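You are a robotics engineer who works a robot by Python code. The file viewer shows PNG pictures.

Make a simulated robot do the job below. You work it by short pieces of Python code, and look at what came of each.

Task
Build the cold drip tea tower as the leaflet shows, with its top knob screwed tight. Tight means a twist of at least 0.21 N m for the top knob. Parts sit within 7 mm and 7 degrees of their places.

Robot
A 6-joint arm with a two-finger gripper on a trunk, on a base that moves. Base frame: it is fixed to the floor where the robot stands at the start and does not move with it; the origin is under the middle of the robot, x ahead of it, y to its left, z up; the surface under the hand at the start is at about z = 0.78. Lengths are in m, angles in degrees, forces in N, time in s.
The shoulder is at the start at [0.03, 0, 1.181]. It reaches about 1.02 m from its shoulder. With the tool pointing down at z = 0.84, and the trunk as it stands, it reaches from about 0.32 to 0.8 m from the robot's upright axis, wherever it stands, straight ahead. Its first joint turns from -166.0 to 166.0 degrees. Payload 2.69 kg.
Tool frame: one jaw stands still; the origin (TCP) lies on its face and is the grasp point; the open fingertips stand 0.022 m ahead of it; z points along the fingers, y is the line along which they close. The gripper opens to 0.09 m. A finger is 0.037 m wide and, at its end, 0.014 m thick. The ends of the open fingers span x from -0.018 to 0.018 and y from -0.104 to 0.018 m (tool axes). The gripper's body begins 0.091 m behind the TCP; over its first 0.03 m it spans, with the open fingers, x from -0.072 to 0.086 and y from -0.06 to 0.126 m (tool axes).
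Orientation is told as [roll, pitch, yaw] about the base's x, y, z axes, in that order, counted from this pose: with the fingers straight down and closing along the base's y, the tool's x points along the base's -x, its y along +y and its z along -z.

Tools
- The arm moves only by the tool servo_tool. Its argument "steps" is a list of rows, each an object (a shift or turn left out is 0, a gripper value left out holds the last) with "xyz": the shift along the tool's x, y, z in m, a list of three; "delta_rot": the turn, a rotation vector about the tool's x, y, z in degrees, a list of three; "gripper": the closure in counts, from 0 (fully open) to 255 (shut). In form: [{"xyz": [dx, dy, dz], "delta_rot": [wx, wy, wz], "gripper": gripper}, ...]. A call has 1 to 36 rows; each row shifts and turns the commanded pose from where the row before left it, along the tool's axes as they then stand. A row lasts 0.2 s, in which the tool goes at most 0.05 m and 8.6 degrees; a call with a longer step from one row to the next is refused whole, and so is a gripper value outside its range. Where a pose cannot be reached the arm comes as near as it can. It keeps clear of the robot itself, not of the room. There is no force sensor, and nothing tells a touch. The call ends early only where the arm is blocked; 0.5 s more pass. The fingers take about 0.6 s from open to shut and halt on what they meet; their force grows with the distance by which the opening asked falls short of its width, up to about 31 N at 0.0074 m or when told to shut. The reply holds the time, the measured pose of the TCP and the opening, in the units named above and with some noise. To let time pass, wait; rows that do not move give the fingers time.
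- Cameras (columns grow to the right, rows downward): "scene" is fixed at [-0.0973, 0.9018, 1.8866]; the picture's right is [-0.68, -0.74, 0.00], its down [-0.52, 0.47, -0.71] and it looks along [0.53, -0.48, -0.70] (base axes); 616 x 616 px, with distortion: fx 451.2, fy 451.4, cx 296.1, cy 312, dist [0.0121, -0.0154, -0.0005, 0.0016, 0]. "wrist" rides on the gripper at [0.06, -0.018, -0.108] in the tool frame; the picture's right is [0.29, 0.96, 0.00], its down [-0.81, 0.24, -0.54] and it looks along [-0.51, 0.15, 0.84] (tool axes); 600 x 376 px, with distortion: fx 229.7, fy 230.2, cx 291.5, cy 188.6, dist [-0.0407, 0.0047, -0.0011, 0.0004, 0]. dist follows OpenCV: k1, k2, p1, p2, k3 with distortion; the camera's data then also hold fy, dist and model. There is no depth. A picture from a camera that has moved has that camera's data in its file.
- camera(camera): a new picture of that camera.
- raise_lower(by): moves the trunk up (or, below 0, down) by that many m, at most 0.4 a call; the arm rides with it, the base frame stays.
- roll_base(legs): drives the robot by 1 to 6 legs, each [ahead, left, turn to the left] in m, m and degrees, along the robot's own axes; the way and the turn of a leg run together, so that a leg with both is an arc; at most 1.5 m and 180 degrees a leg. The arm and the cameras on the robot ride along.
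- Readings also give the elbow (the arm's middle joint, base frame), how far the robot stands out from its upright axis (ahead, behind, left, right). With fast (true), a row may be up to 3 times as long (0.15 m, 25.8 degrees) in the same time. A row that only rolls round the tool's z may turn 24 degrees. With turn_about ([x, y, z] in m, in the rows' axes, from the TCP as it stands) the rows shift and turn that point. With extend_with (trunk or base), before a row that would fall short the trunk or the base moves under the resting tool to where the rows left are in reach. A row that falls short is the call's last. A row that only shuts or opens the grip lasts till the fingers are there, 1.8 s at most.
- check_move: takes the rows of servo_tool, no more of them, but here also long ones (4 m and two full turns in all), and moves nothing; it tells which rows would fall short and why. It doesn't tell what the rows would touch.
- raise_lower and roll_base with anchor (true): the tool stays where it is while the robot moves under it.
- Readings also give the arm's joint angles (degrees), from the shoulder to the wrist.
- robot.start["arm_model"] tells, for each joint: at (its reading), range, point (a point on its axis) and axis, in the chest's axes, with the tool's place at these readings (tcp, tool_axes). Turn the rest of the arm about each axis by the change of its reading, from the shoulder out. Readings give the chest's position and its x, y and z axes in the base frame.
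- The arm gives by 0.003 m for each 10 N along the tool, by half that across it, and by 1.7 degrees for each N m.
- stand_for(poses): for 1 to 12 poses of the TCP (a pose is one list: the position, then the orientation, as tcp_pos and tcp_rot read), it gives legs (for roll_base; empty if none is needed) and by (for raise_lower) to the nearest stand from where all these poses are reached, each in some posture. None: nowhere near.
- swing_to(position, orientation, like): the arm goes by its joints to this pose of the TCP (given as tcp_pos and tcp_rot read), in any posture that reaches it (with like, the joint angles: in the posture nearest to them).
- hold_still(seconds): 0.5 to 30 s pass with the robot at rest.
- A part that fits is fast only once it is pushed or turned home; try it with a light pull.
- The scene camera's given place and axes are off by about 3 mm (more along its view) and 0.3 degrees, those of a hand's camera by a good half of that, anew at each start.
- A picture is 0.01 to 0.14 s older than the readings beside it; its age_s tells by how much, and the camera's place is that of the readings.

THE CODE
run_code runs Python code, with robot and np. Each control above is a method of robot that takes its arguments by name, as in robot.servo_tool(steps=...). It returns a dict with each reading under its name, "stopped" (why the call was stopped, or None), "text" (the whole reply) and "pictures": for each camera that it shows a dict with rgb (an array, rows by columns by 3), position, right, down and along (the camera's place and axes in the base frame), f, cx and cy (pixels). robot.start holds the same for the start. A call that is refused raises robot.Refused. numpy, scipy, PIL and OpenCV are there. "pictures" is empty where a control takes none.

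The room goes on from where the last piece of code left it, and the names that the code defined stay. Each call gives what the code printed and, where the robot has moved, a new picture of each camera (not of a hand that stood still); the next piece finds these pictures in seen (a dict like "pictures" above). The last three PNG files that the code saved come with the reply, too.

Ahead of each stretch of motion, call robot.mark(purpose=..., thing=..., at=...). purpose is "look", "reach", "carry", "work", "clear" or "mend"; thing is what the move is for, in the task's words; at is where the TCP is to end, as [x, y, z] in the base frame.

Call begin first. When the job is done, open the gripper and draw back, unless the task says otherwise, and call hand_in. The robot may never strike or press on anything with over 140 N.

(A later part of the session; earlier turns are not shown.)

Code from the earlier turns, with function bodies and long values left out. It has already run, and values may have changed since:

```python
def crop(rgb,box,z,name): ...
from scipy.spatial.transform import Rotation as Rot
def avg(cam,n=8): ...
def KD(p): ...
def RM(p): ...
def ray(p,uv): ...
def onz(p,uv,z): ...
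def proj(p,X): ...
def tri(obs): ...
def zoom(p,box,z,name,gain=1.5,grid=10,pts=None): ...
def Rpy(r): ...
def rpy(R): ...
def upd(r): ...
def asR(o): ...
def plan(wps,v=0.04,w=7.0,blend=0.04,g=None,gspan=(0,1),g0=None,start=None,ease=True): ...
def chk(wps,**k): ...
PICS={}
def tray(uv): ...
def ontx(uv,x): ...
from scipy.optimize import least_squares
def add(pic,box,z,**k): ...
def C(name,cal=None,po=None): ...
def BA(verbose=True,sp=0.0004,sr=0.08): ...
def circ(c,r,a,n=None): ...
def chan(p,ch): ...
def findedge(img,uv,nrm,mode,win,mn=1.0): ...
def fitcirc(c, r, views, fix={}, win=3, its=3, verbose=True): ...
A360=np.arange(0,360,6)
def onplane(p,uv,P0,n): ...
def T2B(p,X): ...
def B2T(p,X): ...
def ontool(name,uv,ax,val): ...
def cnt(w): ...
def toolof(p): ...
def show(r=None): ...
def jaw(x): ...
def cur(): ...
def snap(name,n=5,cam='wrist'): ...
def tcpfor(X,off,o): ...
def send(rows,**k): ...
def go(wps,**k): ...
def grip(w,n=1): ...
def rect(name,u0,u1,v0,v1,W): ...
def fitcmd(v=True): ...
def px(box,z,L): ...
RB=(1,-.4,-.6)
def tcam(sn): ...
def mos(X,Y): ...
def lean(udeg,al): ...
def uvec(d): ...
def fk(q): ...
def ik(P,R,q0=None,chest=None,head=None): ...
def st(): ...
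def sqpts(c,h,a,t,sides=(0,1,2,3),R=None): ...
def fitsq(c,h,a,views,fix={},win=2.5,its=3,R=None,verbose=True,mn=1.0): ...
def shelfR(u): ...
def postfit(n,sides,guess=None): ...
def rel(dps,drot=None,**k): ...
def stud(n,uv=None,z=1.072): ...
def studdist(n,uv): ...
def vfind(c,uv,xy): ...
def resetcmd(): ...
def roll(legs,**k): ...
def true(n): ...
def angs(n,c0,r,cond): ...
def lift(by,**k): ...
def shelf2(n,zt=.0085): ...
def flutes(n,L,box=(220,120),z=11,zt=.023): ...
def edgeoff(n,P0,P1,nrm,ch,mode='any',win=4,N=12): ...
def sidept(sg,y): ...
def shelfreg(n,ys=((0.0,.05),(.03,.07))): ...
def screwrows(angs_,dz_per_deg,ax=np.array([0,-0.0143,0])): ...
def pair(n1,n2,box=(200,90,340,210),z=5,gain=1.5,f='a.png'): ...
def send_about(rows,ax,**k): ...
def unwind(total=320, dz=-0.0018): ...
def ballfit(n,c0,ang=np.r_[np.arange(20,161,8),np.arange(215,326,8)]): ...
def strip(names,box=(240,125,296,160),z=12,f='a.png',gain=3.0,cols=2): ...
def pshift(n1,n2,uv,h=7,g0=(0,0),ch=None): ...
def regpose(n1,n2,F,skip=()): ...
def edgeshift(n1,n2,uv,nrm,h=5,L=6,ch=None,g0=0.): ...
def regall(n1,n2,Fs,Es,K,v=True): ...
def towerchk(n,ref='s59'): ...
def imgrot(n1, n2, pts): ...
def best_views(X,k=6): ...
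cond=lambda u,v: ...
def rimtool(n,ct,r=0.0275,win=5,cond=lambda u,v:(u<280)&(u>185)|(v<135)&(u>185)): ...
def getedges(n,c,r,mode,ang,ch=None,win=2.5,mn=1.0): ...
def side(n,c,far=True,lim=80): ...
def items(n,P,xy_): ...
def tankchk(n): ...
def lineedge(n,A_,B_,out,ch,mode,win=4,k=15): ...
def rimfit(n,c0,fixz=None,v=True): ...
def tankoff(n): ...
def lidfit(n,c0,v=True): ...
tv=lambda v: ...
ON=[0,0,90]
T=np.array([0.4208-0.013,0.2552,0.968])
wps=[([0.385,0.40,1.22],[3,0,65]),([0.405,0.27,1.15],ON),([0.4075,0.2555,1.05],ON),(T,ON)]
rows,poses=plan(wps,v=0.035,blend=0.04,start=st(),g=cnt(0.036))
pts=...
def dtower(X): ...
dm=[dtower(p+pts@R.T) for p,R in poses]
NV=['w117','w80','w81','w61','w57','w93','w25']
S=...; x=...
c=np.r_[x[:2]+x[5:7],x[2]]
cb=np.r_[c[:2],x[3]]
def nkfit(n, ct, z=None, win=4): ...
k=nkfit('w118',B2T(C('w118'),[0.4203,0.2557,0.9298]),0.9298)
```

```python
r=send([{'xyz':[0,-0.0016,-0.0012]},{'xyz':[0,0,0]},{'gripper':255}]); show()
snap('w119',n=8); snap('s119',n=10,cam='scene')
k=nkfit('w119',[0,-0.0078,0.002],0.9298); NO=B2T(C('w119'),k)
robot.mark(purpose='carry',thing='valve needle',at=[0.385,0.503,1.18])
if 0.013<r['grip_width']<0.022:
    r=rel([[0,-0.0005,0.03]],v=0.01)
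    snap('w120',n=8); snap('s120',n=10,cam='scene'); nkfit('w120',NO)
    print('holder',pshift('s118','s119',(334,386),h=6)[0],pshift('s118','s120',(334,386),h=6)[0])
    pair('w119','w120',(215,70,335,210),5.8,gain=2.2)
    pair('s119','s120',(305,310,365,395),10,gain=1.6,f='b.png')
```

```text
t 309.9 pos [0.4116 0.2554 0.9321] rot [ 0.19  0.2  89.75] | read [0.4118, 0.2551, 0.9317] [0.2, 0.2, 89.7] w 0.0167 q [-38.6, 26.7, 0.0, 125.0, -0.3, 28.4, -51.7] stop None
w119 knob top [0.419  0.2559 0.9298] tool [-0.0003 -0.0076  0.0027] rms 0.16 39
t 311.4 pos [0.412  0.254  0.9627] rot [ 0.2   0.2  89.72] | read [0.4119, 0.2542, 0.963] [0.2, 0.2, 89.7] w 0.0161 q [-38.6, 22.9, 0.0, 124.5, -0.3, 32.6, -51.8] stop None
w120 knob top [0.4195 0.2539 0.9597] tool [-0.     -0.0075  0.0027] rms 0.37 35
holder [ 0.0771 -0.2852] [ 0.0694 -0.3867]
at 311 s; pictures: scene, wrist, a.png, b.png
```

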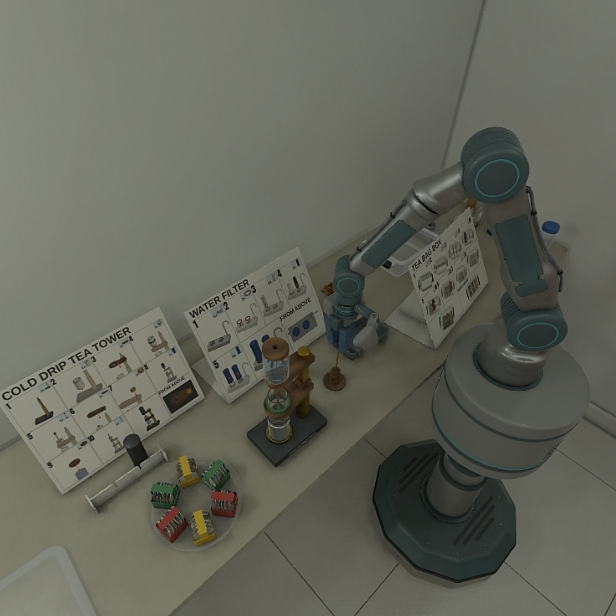

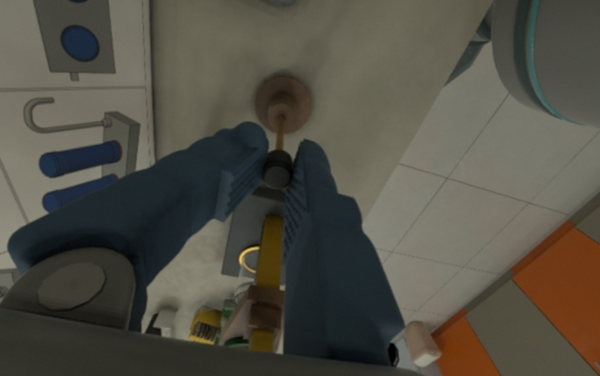

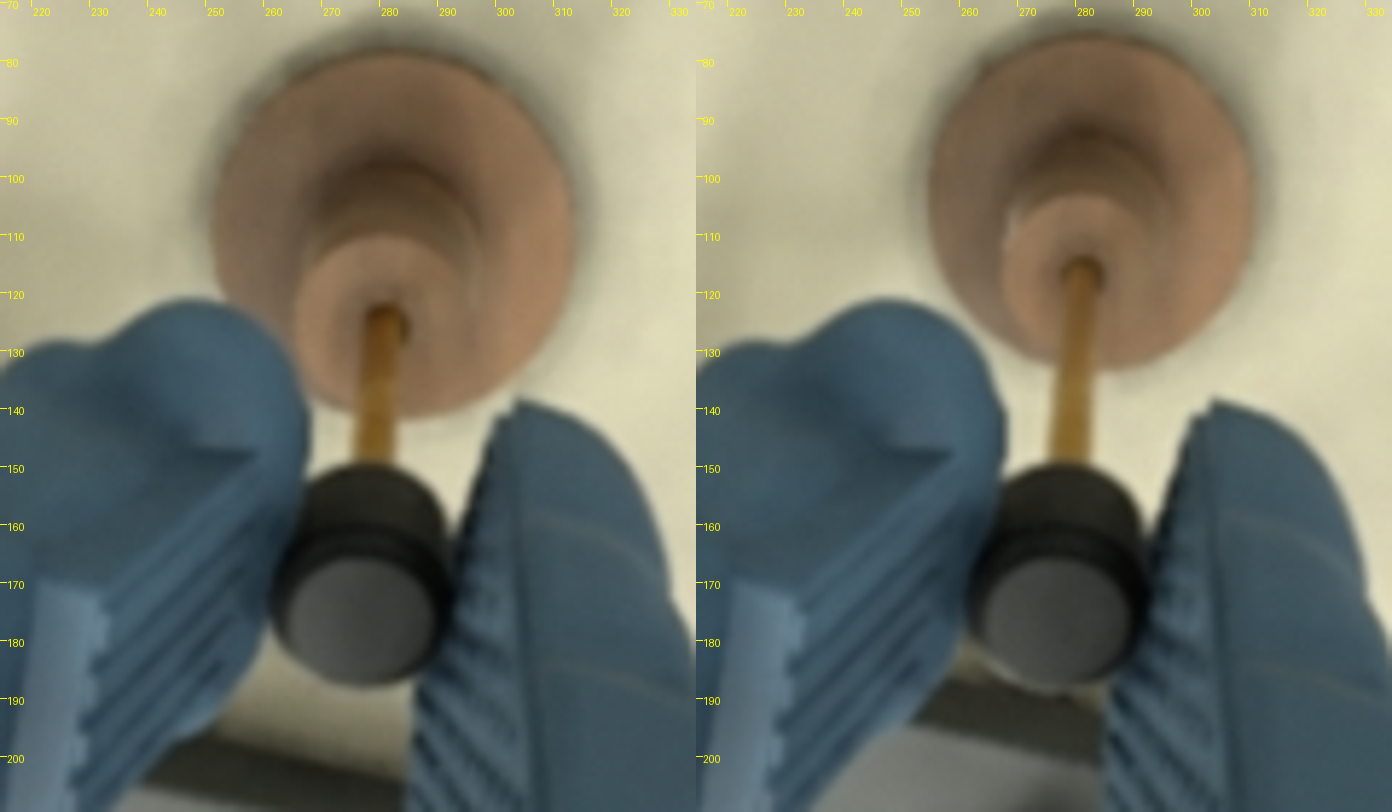

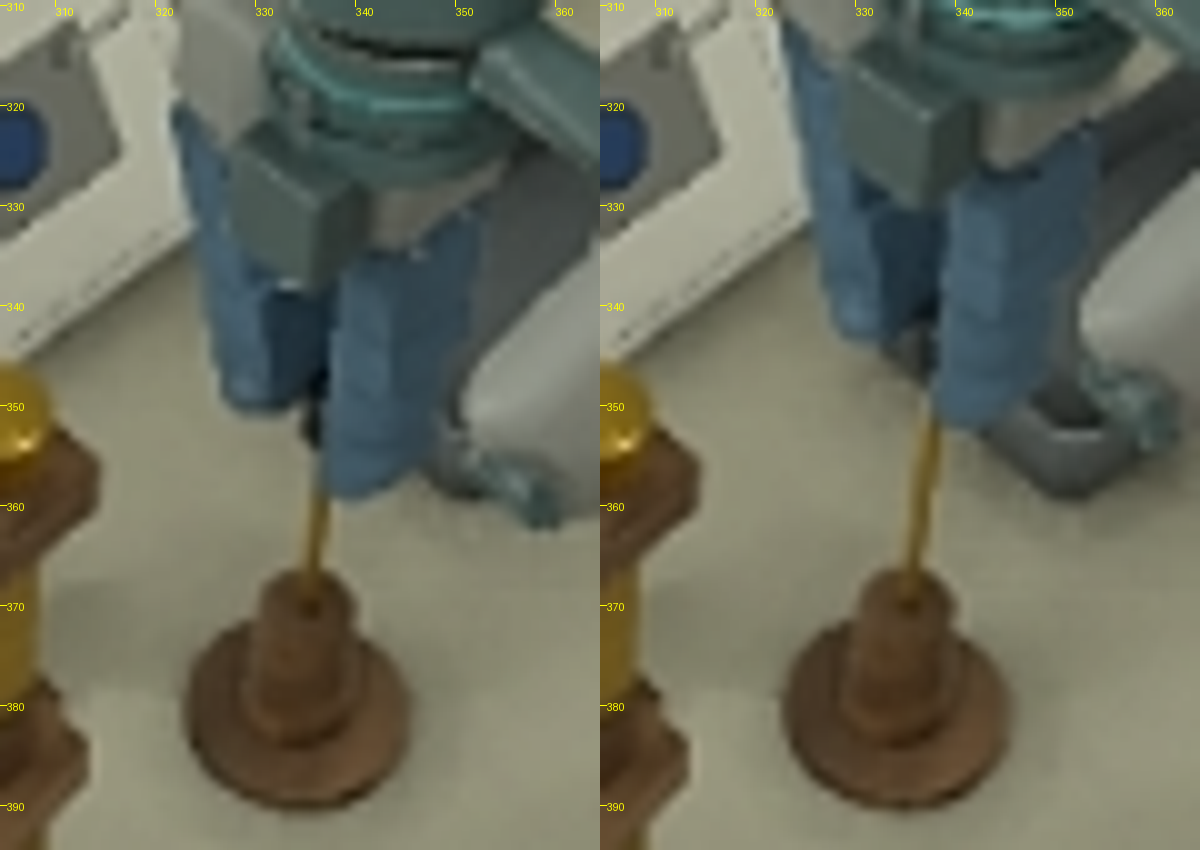

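```python
p0,R0=st()
Th=np.array([0.392-0.0075,0.5015,1.325])
wps=[(p0+[0,0,0.05],ON),([0.408,0.275,1.20],ON),([0.398,0.37,1.325],ON),(Th,ON)]
rows,poses=plan(wps,v=0.032,blend=0.03,start=(p0,R0)); print(len(rows),robot.check_move(steps=rows)['text'],[p.round(3) for p,R in poses])
r=go(wps,v=0.032,blend=0.03,start=(p0,R0))
snap('w121',n=10); snap('s121',n=14,cam='scene'); nkfit('w121',NO)
print('holder',pshift('s118','s121',(334,386),h=6)[0])
zoom(PICS['w121'],(235,60,325,200),8,'a.png',gain=1.8)
zoom(PICS['s121'],(240,265,320,370),10,'b.png',gain=1.6)
print(fitcmd(2)[0])
```

```text
19 every row is in reach [array([0.412, 0.254, 0.976]), array([0.412, 0.254, 1.   ]), array([0.412, 0.256, 1.03 ]), array([0.411, 0.259, 1.06 ]), array([0.41 , 0.263, 1.09 ]), array([0.41 , 0.266, 1.12 ]), array([0.409, 0.269, 1.15 ]), array([0.408, 0.274, 1.18 ]), array([0.407, 0.283, 1.207]), array([0.405, 0.3  , 1.232]), array([0.404, 0.318, 1.256]), array([0.402, 0.336, 1.28 ]), array([0.4  , 0.354, 1.304]), array([0.397, 0.377, 1.32 ]), array([0.395, 0.404, 1.325]), array([0.391, 0.434, 1.325]), array([0.388, 0.464, 1.325]), array([0.386, 0.488, 1.325]), array([0.384, 0.501, 1.325])]
t 315.6 pos [0.3855 0.5038 1.3233] rot [ 0.15  0.36 89.72] | read [0.3854, 0.5042, 1.3228] [0.1, 0.4, 89.6] w 0.0161 q [-59.3, 29.1, 0.0, 52.9, -0.1, 98.2, -31.3] stop None
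w121 knob top [0.393  0.5036 1.3211] tool [-0.0002 -0.0075  0.0027] rms 0.25 38
holder [-0.1321 -0.5216]
[-0.  -1.4 -0.2] [-0.16  0.16 -0.26]
[ 0.9  0.9 -1.9] [-0.34  0.14 -0.27]
[0.3846 0.503  1.3252]
at 316 s; pictures: scene, wrist, a.png, b.png
```

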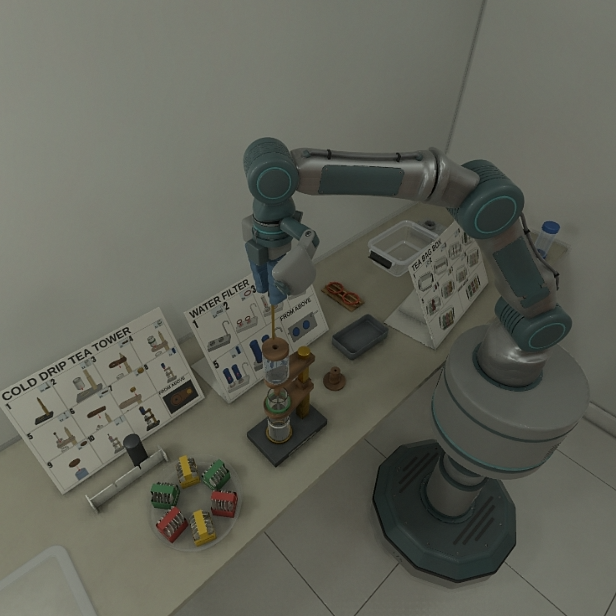

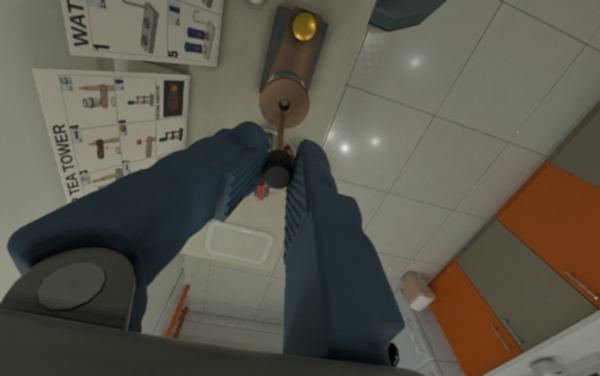

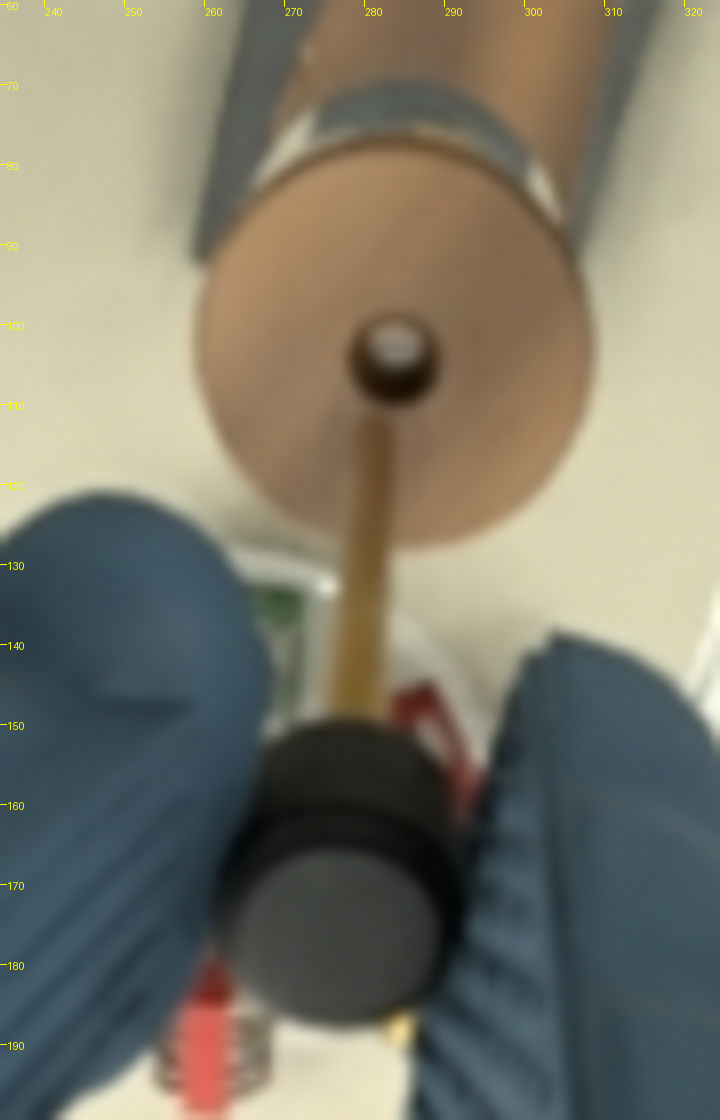

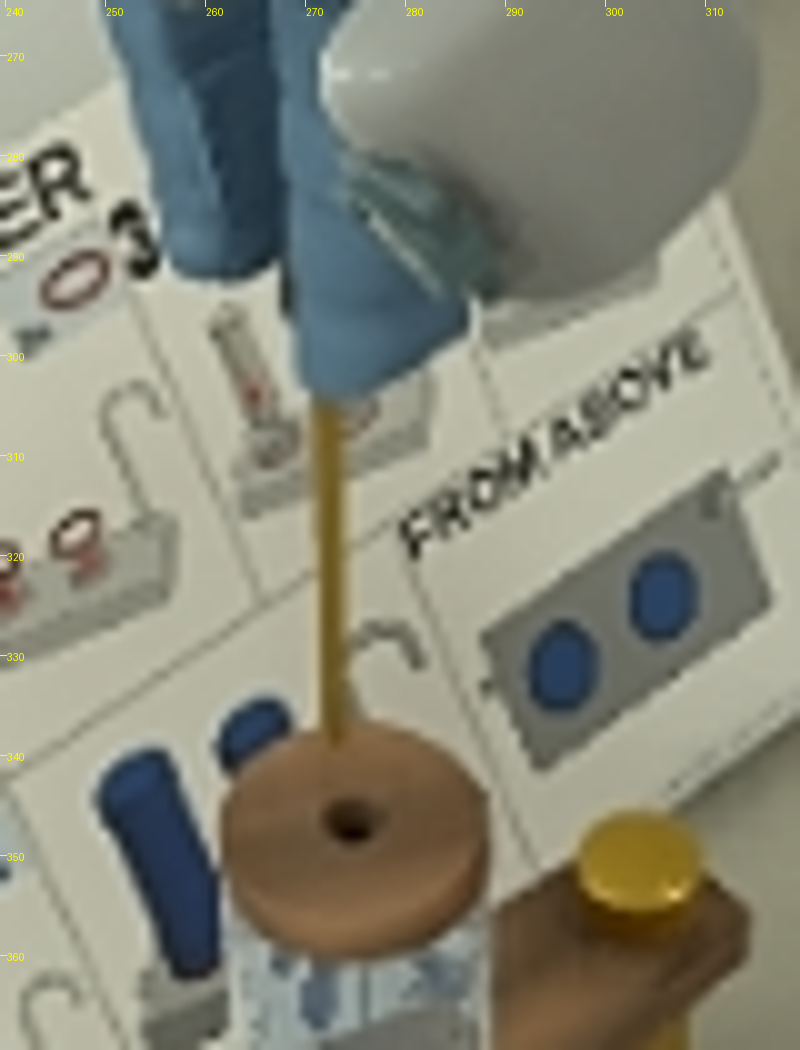

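```python
zoom(PICS['w121'],(268,92,298,128),24,'a.png',gain=1.8,grid=2)
zoom(PICS['s121'],(262,326,288,354),30,'b.png',gain=1.8,grid=2)
Lw=fitcirc([0.392,0.502,1.1555],0.0283,[('w121','down',np.r_[np.arange(-20,61,5),np.arange(120,201,5)],RB)],fix={'z':1.1555},win=3)
Hw=fitcirc(Lw[:3],0.0067,[('w121','up',np.arange(0,181,10),None)],fix={'z':1.1555,'r':0.0067},win=2)
Hs=fitcirc(Lw[:3],0.006,[('s121','up',A360,None)],fix={'z':1.1555},win=2)
# rod centre line in the scene picture
im=np.asarray(PICS['s121']['rgb'],float)[...,2]
L=[]
for v in range(308,338,2):
    uu=np.arange(268,278); pr=im[v,uu]; bg=np.interp(uu,[uu[0],uu[-1]],[pr[0],pr[-1]]); w=np.clip(bg-pr,0,None)**2; L.append((v,(w*uu).sum()/w.sum()))
print(np.round(L,2).tolist())
```

```text
circle [0.3936 0.5027 1.1555 0.0288] rms 0.12 n [34]
circle [0.3936 0.5023 1.1555 0.0067] rms 0.06 n [19]
circle [0.3928 0.504  1.1555 0.0056] rms 0.31 n [60]
[[308.0, 272.78], [310.0, 272.47], [312.0, 272.65], [314.0, 272.51], [316.0, 272.52], [318.0, 272.46], [320.0, 272.72], [322.0, 272.47], [324.0, 272.7], [326.0, 272.7], [328.0, 272.6], [330.0, 273.01], [332.0, 272.81], [334.0, 273.1], [336.0, 273.62]]
at 316 s; pictures: a.png, b.png
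```

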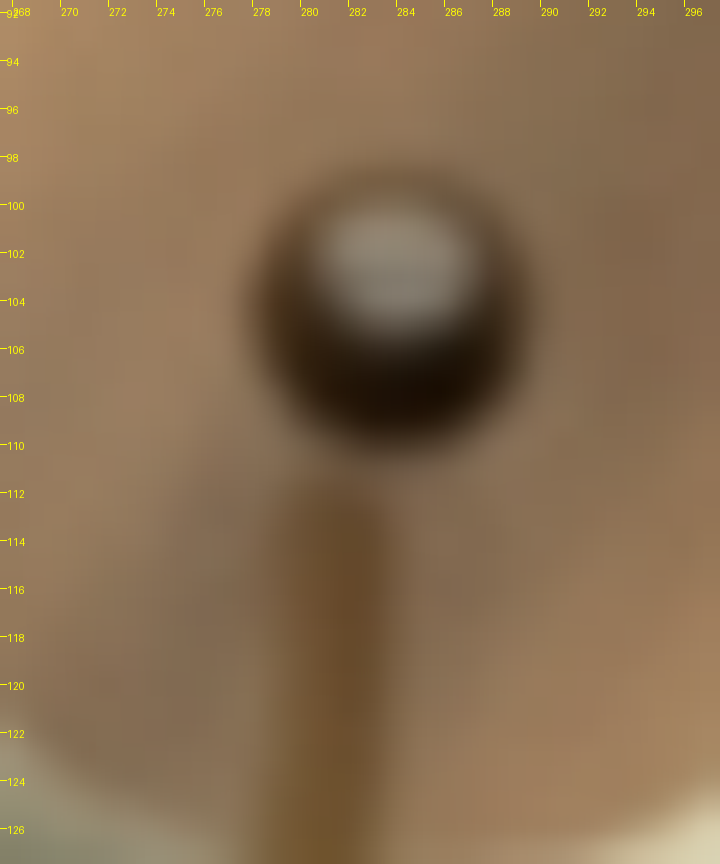

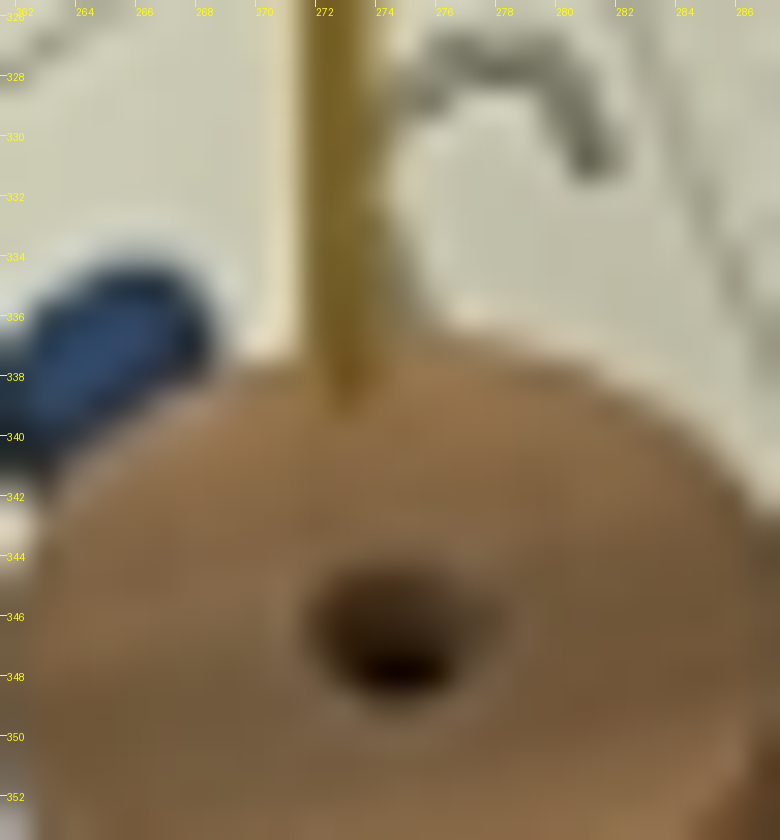

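```python
Xh,e=tri([(C('w121'),proj(C('w121'),Hw[:3]).ravel()),(C('s121'),np.array([274.7,346.9]))]); print('hole',Xh,e)
for uw,us in (((281.4,113.4),(272.95,337.0)),((281.5,112.8),(273.0,339.3))):
    X,e=tri([(C('w121'),np.array(uw)),(C('s121'),np.array(us))]); print('tip',X,e,'tool',B2T(C('w121'),X))
for z in (1.178,1.182,1.186):
    X=onz(C('w121'),[281.4,113.4],z).ravel(); print(z,X,B2T(C('w121'),X),proj(C('s121'),X))
print(proj(C('s121'),T2B(C('w121'),NO)),proj(C('s121'),T2B(C('w121'),NO+[0,0,0.07])),proj(C('s121'),T2B(C('w121'),NO+[0,0,0.135])),proj(C('s121'),Hw[:3]))
```

```text
hole [0.3935 0.5029 1.1531] [array([-0.,  0.]), array([0., 0.])]
tip [0.3946 0.5055 1.1856] [array([ 0., -0.]), array([-0., -0.])] tool [-0.0029 -0.0095  0.1382]
tip [0.3942 0.5063 1.1794] [array([ 0.2, -0.1]), array([-0.1, -0. ])] tool [-0.0037 -0.0092  0.1444]
1.178 [0.3943 0.5075 1.178 ] [-0.0049 -0.0093  0.1458] [272.417  339.9957]
1.182 [0.3945 0.5065 1.182 ] [-0.0038 -0.0094  0.1418] [272.6827 338.4248]
1.186 [0.3946 0.5055 1.186 ] [-0.0028 -0.0095  0.1378] [272.9498 336.8464]
[271.8415 288.1736] [273.2809 314.6408] [274.4842 336.7208] [274.855  346.0135]
at 316 s; pictures: none, as the robot has not moved
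```

```python
NT=np.array([-0.0031,-0.0095,0.144])
c=C('w121'); a=c['tR']@(NT-NO); a/=np.linalg.norm(a); rv=np.cross(a,[0,0,-1]); print(np.degrees(rv))
dR=Rot.from_rotvec(rv).as_matrix(); R2=dR@c['tR']
HL=np.array([0.3936,0.5024,1.1555])
P2=HL+[0,0,0.004]-R2@NT; d=P2-c['tp']; print(d)
d=d-np.array([-0.0005,-0.0005,0.001])
r=rel([d],drot=np.degrees(rv),v=0.007)
snap('w122',n=10); snap('s122',n=14,cam='scene'); nkfit('w122',NO)
Lw=fitcirc([0.393,0.502,1.1555],0.0283,[('w122','down',np.r_[np.arange(-20,51,5),np.arange(120,201,5)],RB)],fix={'z':1.1555},win=3)
print('tip',T2B(C('w122'),NT),'knob',T2B(C('w122'),NO)); print(fitcmd(2)[0])
zoom(PICS['w122'],(250,75,320,160),10,'a.png',gain=1.8,pts=proj(C('w122'),[T2B(C('w122'),NT),Lw[:3]]))
zoom(PICS['s122'],(252,300,298,364),14,'b.png',gain=1.6)
```

```text
[-0.8364  0.5767  0.    ]
[ 0.0005 -0.0012 -0.0202]
t 316.9 pos [0.3856 0.5033 1.303 ] rot [ 0.54  0.77 89.78] | read [0.3863, 0.504, 1.3013] [0.5, 0.8, 89.7] w 0.0161 q [-59.2, 28.8, 0.0, 56.7, 0.0, 95.3, -31.4] stop None
w122 knob top [0.3921 0.5026 1.3019] tool [-0.     -0.0072  0.0027] rms 0.39 34
circle [0.3925 0.5021 1.1555 0.0288] rms 0.14 n [30]
tip [0.393  0.5039 1.1606] knob [0.3925 0.5029 1.3019]
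[ 0.9  0.8 -1.8] [-0.34  0.15 -0.27]
[-0.   0.9 -0.9] [ 0.09 -0.04 -0.21]
[0.3857 0.5024 1.3039]
at 317 s; pictures: scene, wrist, a.png, b.png
```

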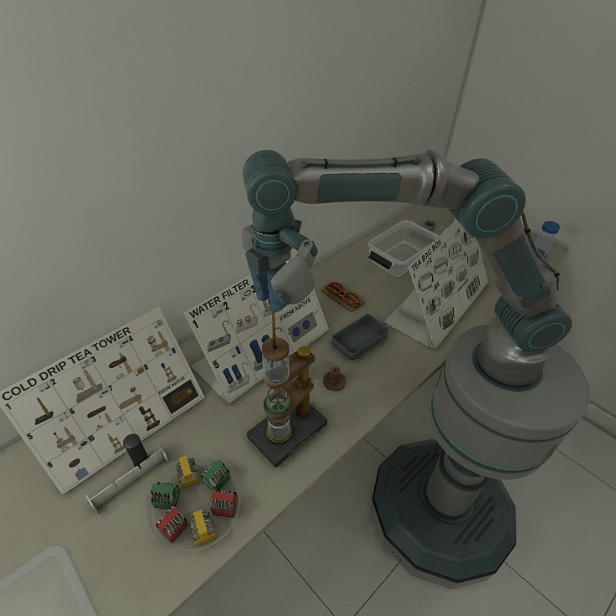

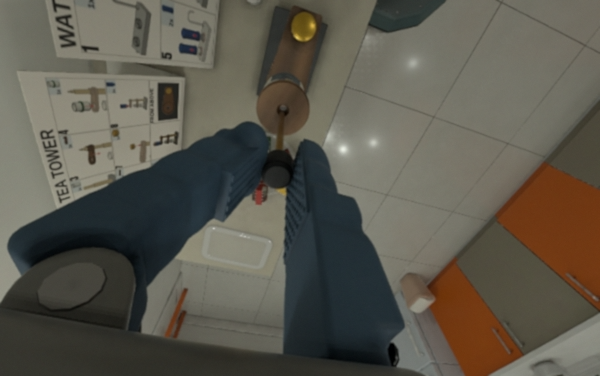

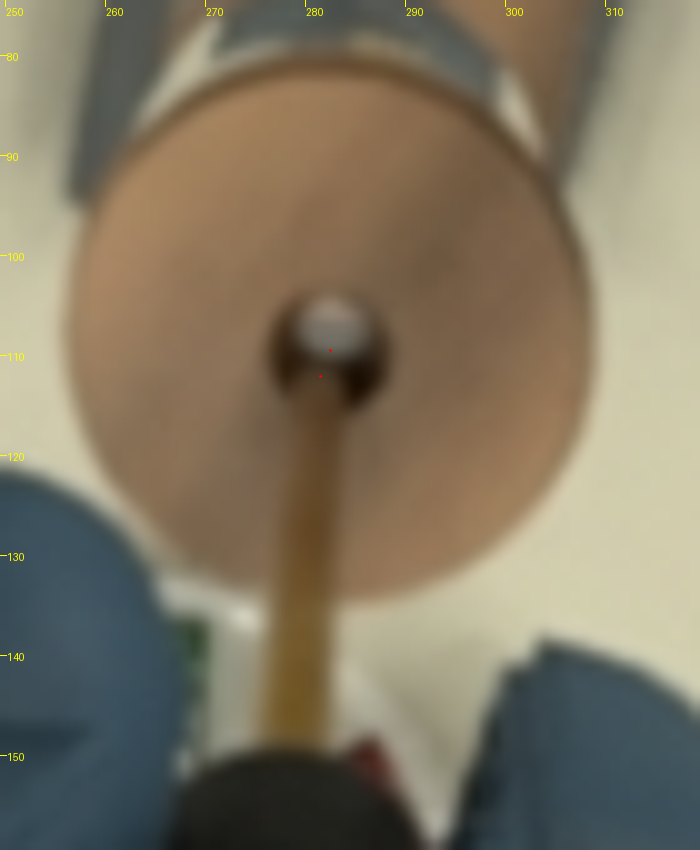

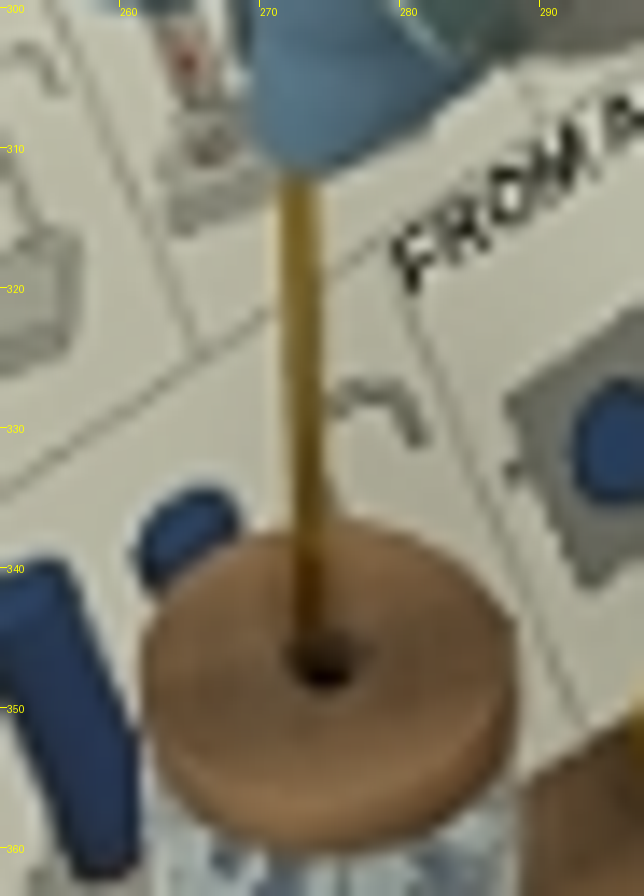

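```python
p0,R0=cur(); R2=Rot.from_rotvec([-0.35,0.15,0],degrees=True).as_matrix()@R0
r=go([(p0+[0,-0.0005,-0.004],R2),(p0+[0,-0.0005,-0.10],R2)],v=0.013,w=0.5,blend=0.003,start=(p0,R0))
snap('w123',n=10); snap('s123',n=14,cam='scene'); nkfit('w123',NO)
Lw=fitcirc([0.393,0.502,1.1555],0.0283,[('w123','down',np.r_[np.arange(-20,31,5),np.arange(150,201,5)],RB),('w123','down',np.arange(250,291,5),None)],fix={'z':1.1555},win=3)
print('tip',T2B(C('w123'),NT),'knob',T2B(C('w123'),NO)); print(fitcmd(2)[0])
zoom(PICS['w123'],(225,70,335,200),8,'a.png',gain=1.8,pts=np.r_[proj(C('w123'),circ(Lw[:3],Lw[3],A360)),proj(C('w123'),circ(Lw[:3],0.0067,A360))])
zoom(PICS['s123'],(245,315,305,400),12,'b.png',gain=1.6)
```

```text
t 319.2 pos [0.3863 0.5017 1.2035] rot [ 0.86  1.17 89.79] | read [0.3866, 0.5012, 1.2033] [0.9, 1.2, 89.8] w 0.0161 q [-59.1, 28.2, 0.0, 72.8, 0.1, 80.3, -31.6] stop None
w123 knob top [0.3934 0.5023 1.2008] tool [-0.0003 -0.0074  0.0027] rms 0.29 37
circle [0.3932 0.5032 1.1555 0.0285] rms 0.07 n [0, 9]
tip [0.3935 0.5023 1.0595] knob [0.3936 0.5023 1.2008]
[-0.1  0.9 -0.9] [ 0.09 -0.04 -0.2 ]
[ 0.7 -0.1 -0.4] [ 0.04  0.13 -0.2 ]
[0.3857 0.5018 1.2039]
at 319 s; pictures: scene, wrist, a.png, b.png
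```

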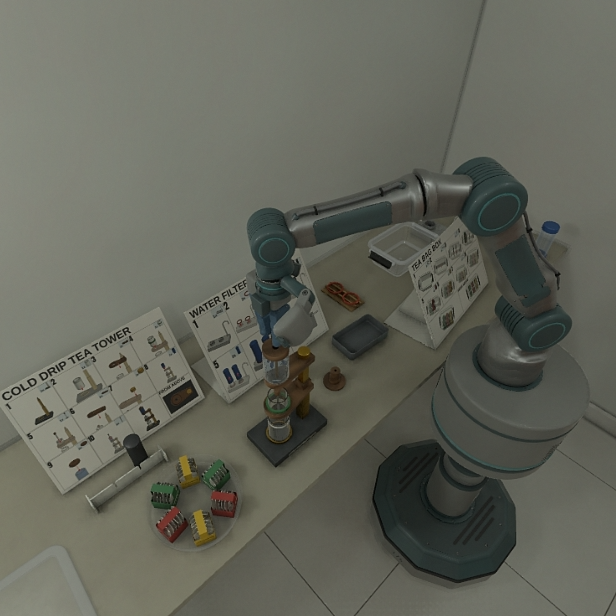

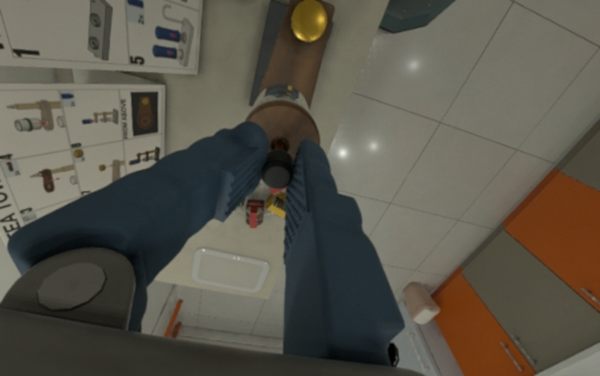

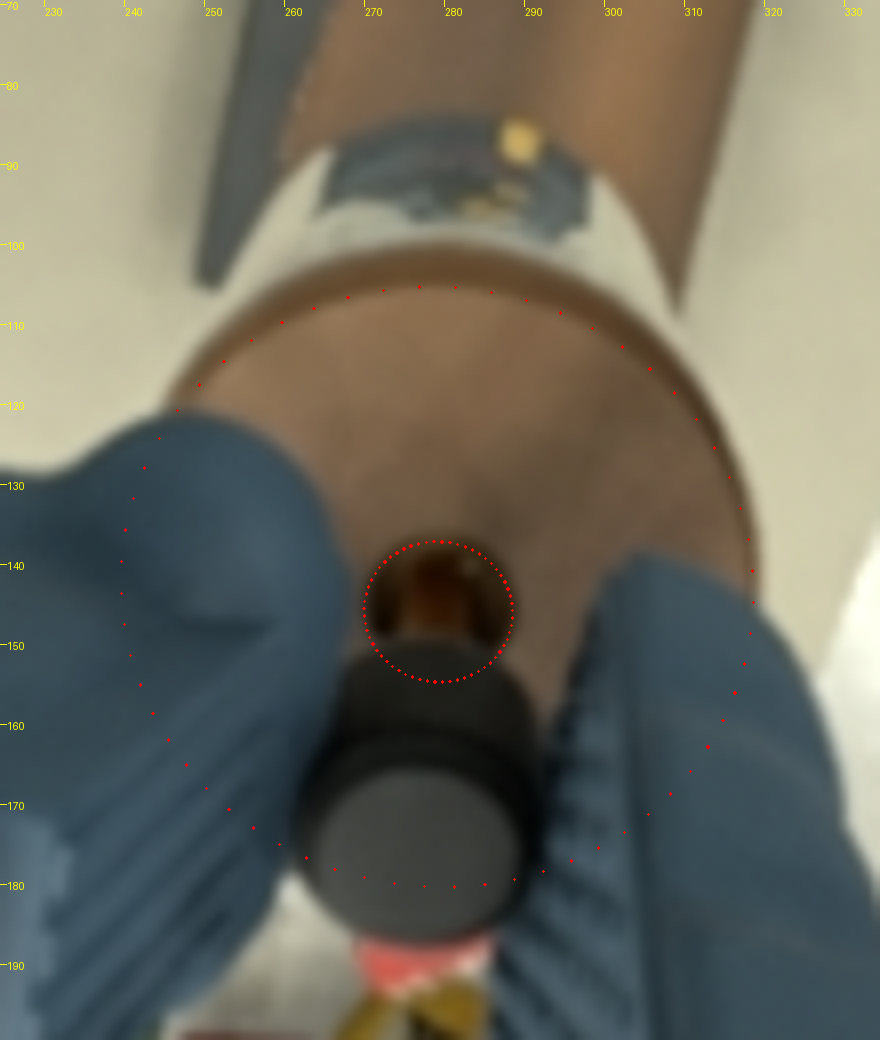

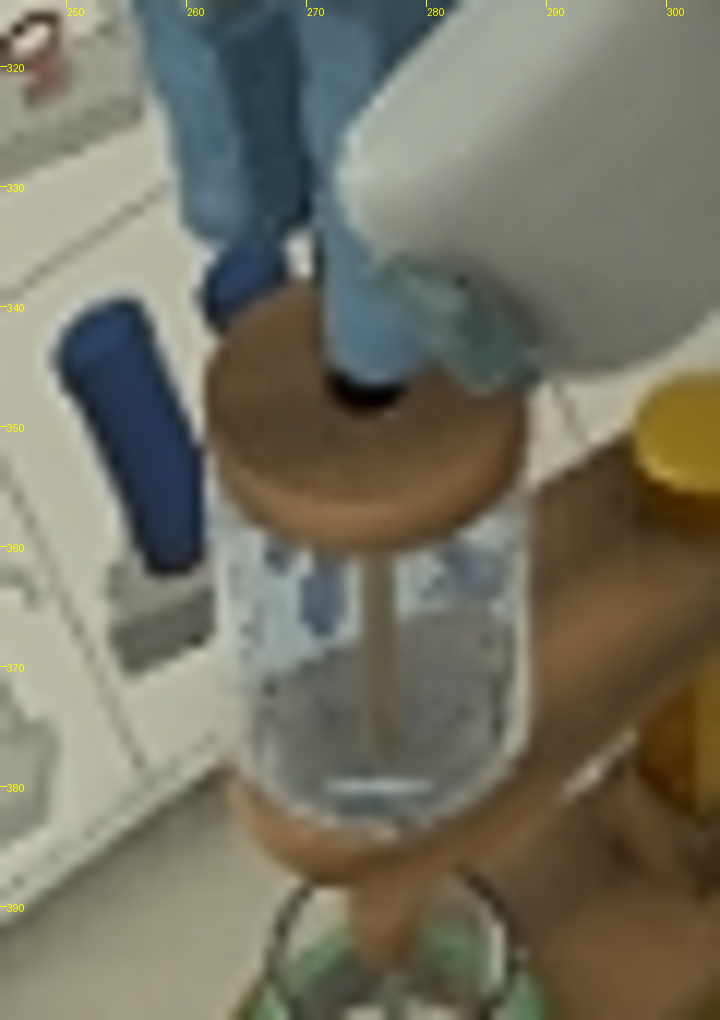

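```python
r=rel([[0,0.0006,-0.0245]],v=0.006)
snap('w124',n=10); snap('s124',n=14,cam='scene'); nkfit('w124',NO)
print('tip',T2B(C('w124'),NT),'knob',T2B(C('w124'),NO)); print(fitcmd(3)[0])
pair('w123','w124',(225,70,335,200),6,gain=1.8)
pair('s123','s124',(245,315,305,400),11,gain=1.6,f='b.png')
```

```text
t 320.8 pos [0.3864 0.5022 1.1777] rot [ 0.98  1.16 89.74] | read [0.3873, 0.5019, 1.1774] [0.9, 1.2, 89.8] w 0.0161 q [-59.1, 28.8, 0.0, 75.8, 0.2, 76.7, -31.5] stop None
w124 knob top [0.3926 0.5024 1.1751] tool [-0.     -0.0072  0.0027] rms 0.20 25
tip [0.3923 0.5028 1.0338] knob [0.393  0.5027 1.1751]
[-0.2  0.9 -0.8] [ 0.09 -0.05 -0.2 ]
[ 0.6 -0.1 -0.3] [ 0.04  0.13 -0.19]
[ 0.6 -0.2 -1.6] [ 0.05  0.24 -0.25]
[0.3858 0.5024 1.1793]
at 321 s; pictures: scene, wrist, a.png, b.png
```

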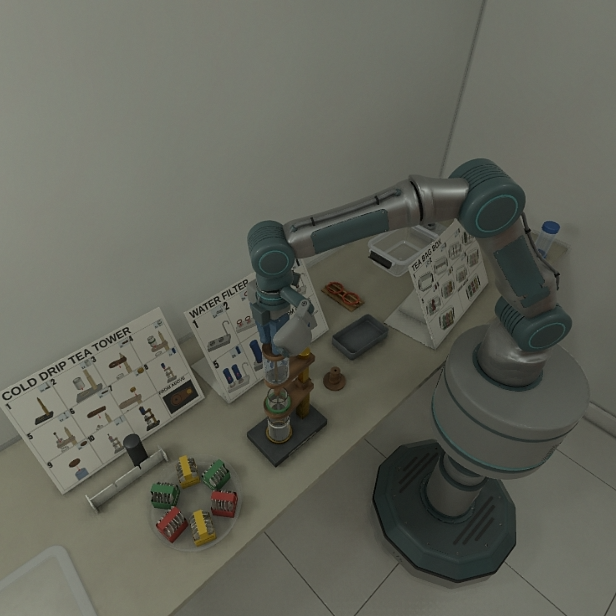

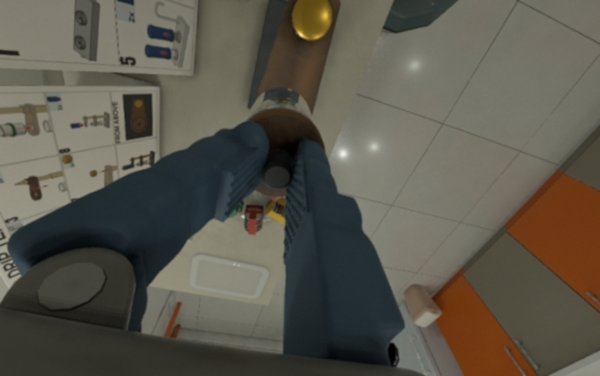

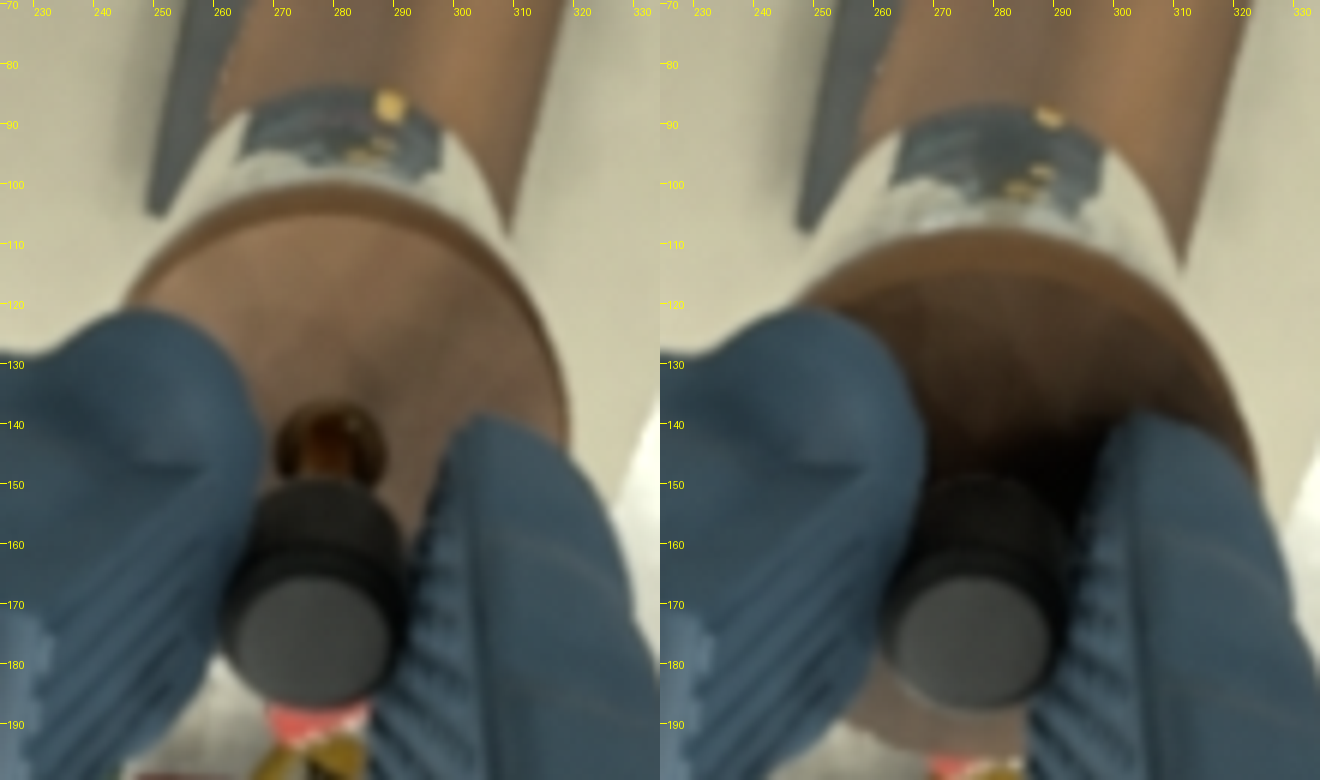

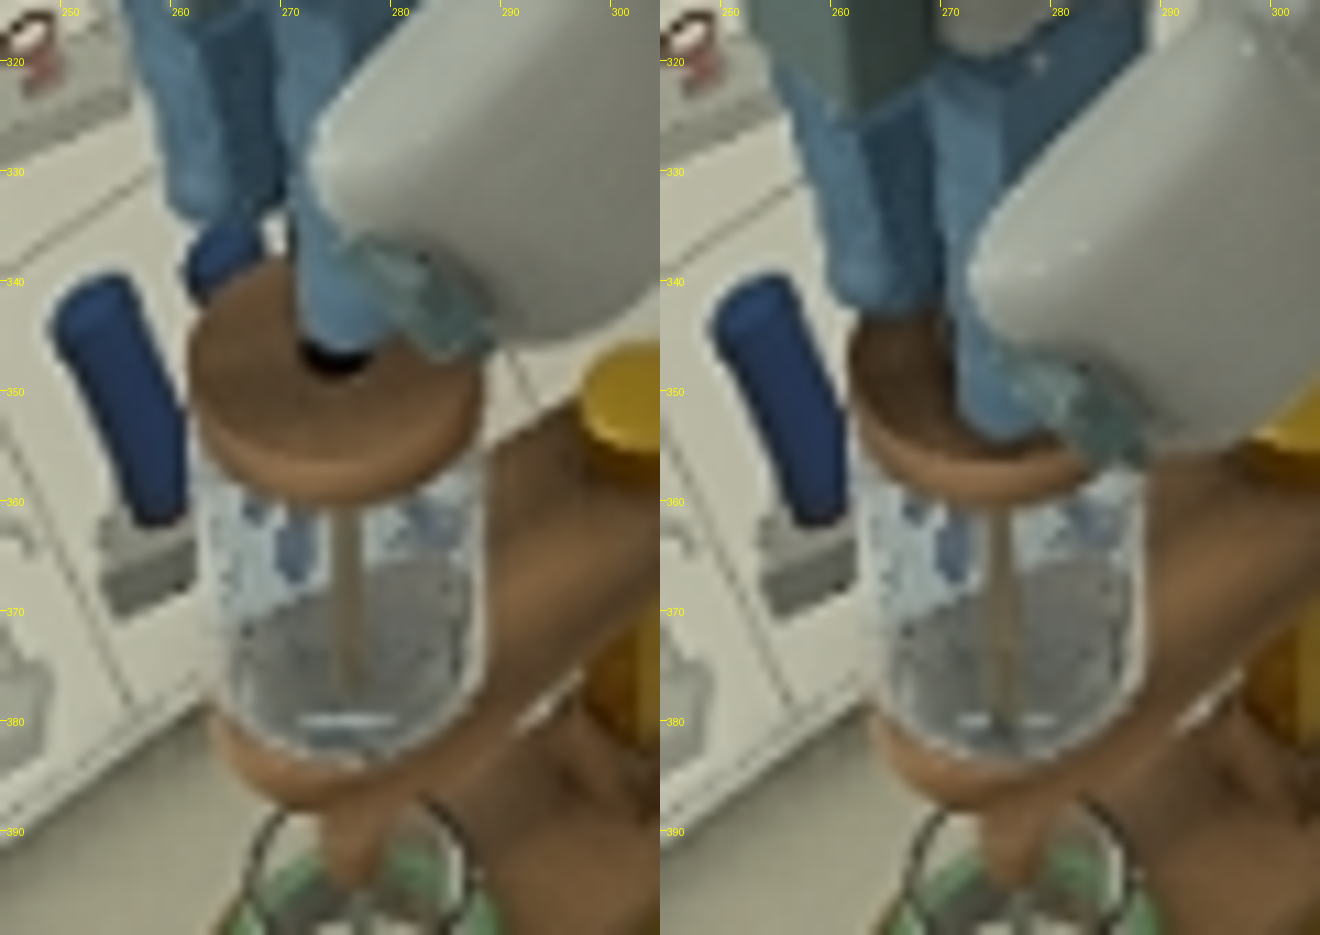

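```python
robot.mark(purpose='clear',thing='valve needle',at=[0.38,0.502,1.23])
r=send([{'gripper':cnt(0.04)},{'xyz':[0,0.004,-0.002]},{'xyz':[0,0.001,-0.018]},{'xyz':[0,0,-0.025]}]); show()
snap('w125',n=10); snap('s125',n=14,cam='scene')
Lw=fitcirc([0.393,0.502,1.1555],0.0283,[('w125','down',np.arange(230,311,5),None),('w125','down',np.arange(60,121,5),RB)],fix={'z':1.1555},win=3)
for z in (1.1713,1.1751): k=nkfit('w125',B2T(C('w125'),[0.393,0.5027,z]),z,win=5)
k=nkfit('w125',B2T(C('w125'),[0.393,0.5027,1.1713]),1.1713,win=5)
zoom(PICS['w125'],(215,70,325,190),9,'a.png',gain=1.8,pts=np.r_[proj(C('w125'),circ(Lw[:3],Lw[3],A360)),proj(C('w125'),circ(k,0.0085,A360)),proj(C('w125'),circ(k-[0,0,.0158],0.0085,A360))])
zoom(PICS['s125'],(245,305,305,400),11,'b.png',gain=1.6)
```

```text
t 322.4 pos [0.3809 0.5031 1.2247] rot [ 1.03  1.19 89.82] | read [0.381, 0.5035, 1.2246] [1.0, 1.2, 89.8] w 0.04 q [-59.5, 27.8, 0.0, 70.2, 0.2, 83.3, -31.1] stop None
circle [0.3937 0.502  1.1555 0.028 ] rms 0.20 n [17, 9]
w125 knob top [0.3948 0.5014 1.1713] tool [ 0.0001 -0.015   0.0533] rms 0.24 37
w125 knob top [0.3949 0.5    1.1751] tool [ 0.0015 -0.015   0.0495] rms 0.20 36
w125 knob top [0.3948 0.5014 1.1713] tool [ 0.0001 -0.015   0.0533] rms 0.24 37
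at 322 s; pictures: scene, wrist, a.png, b.png
```

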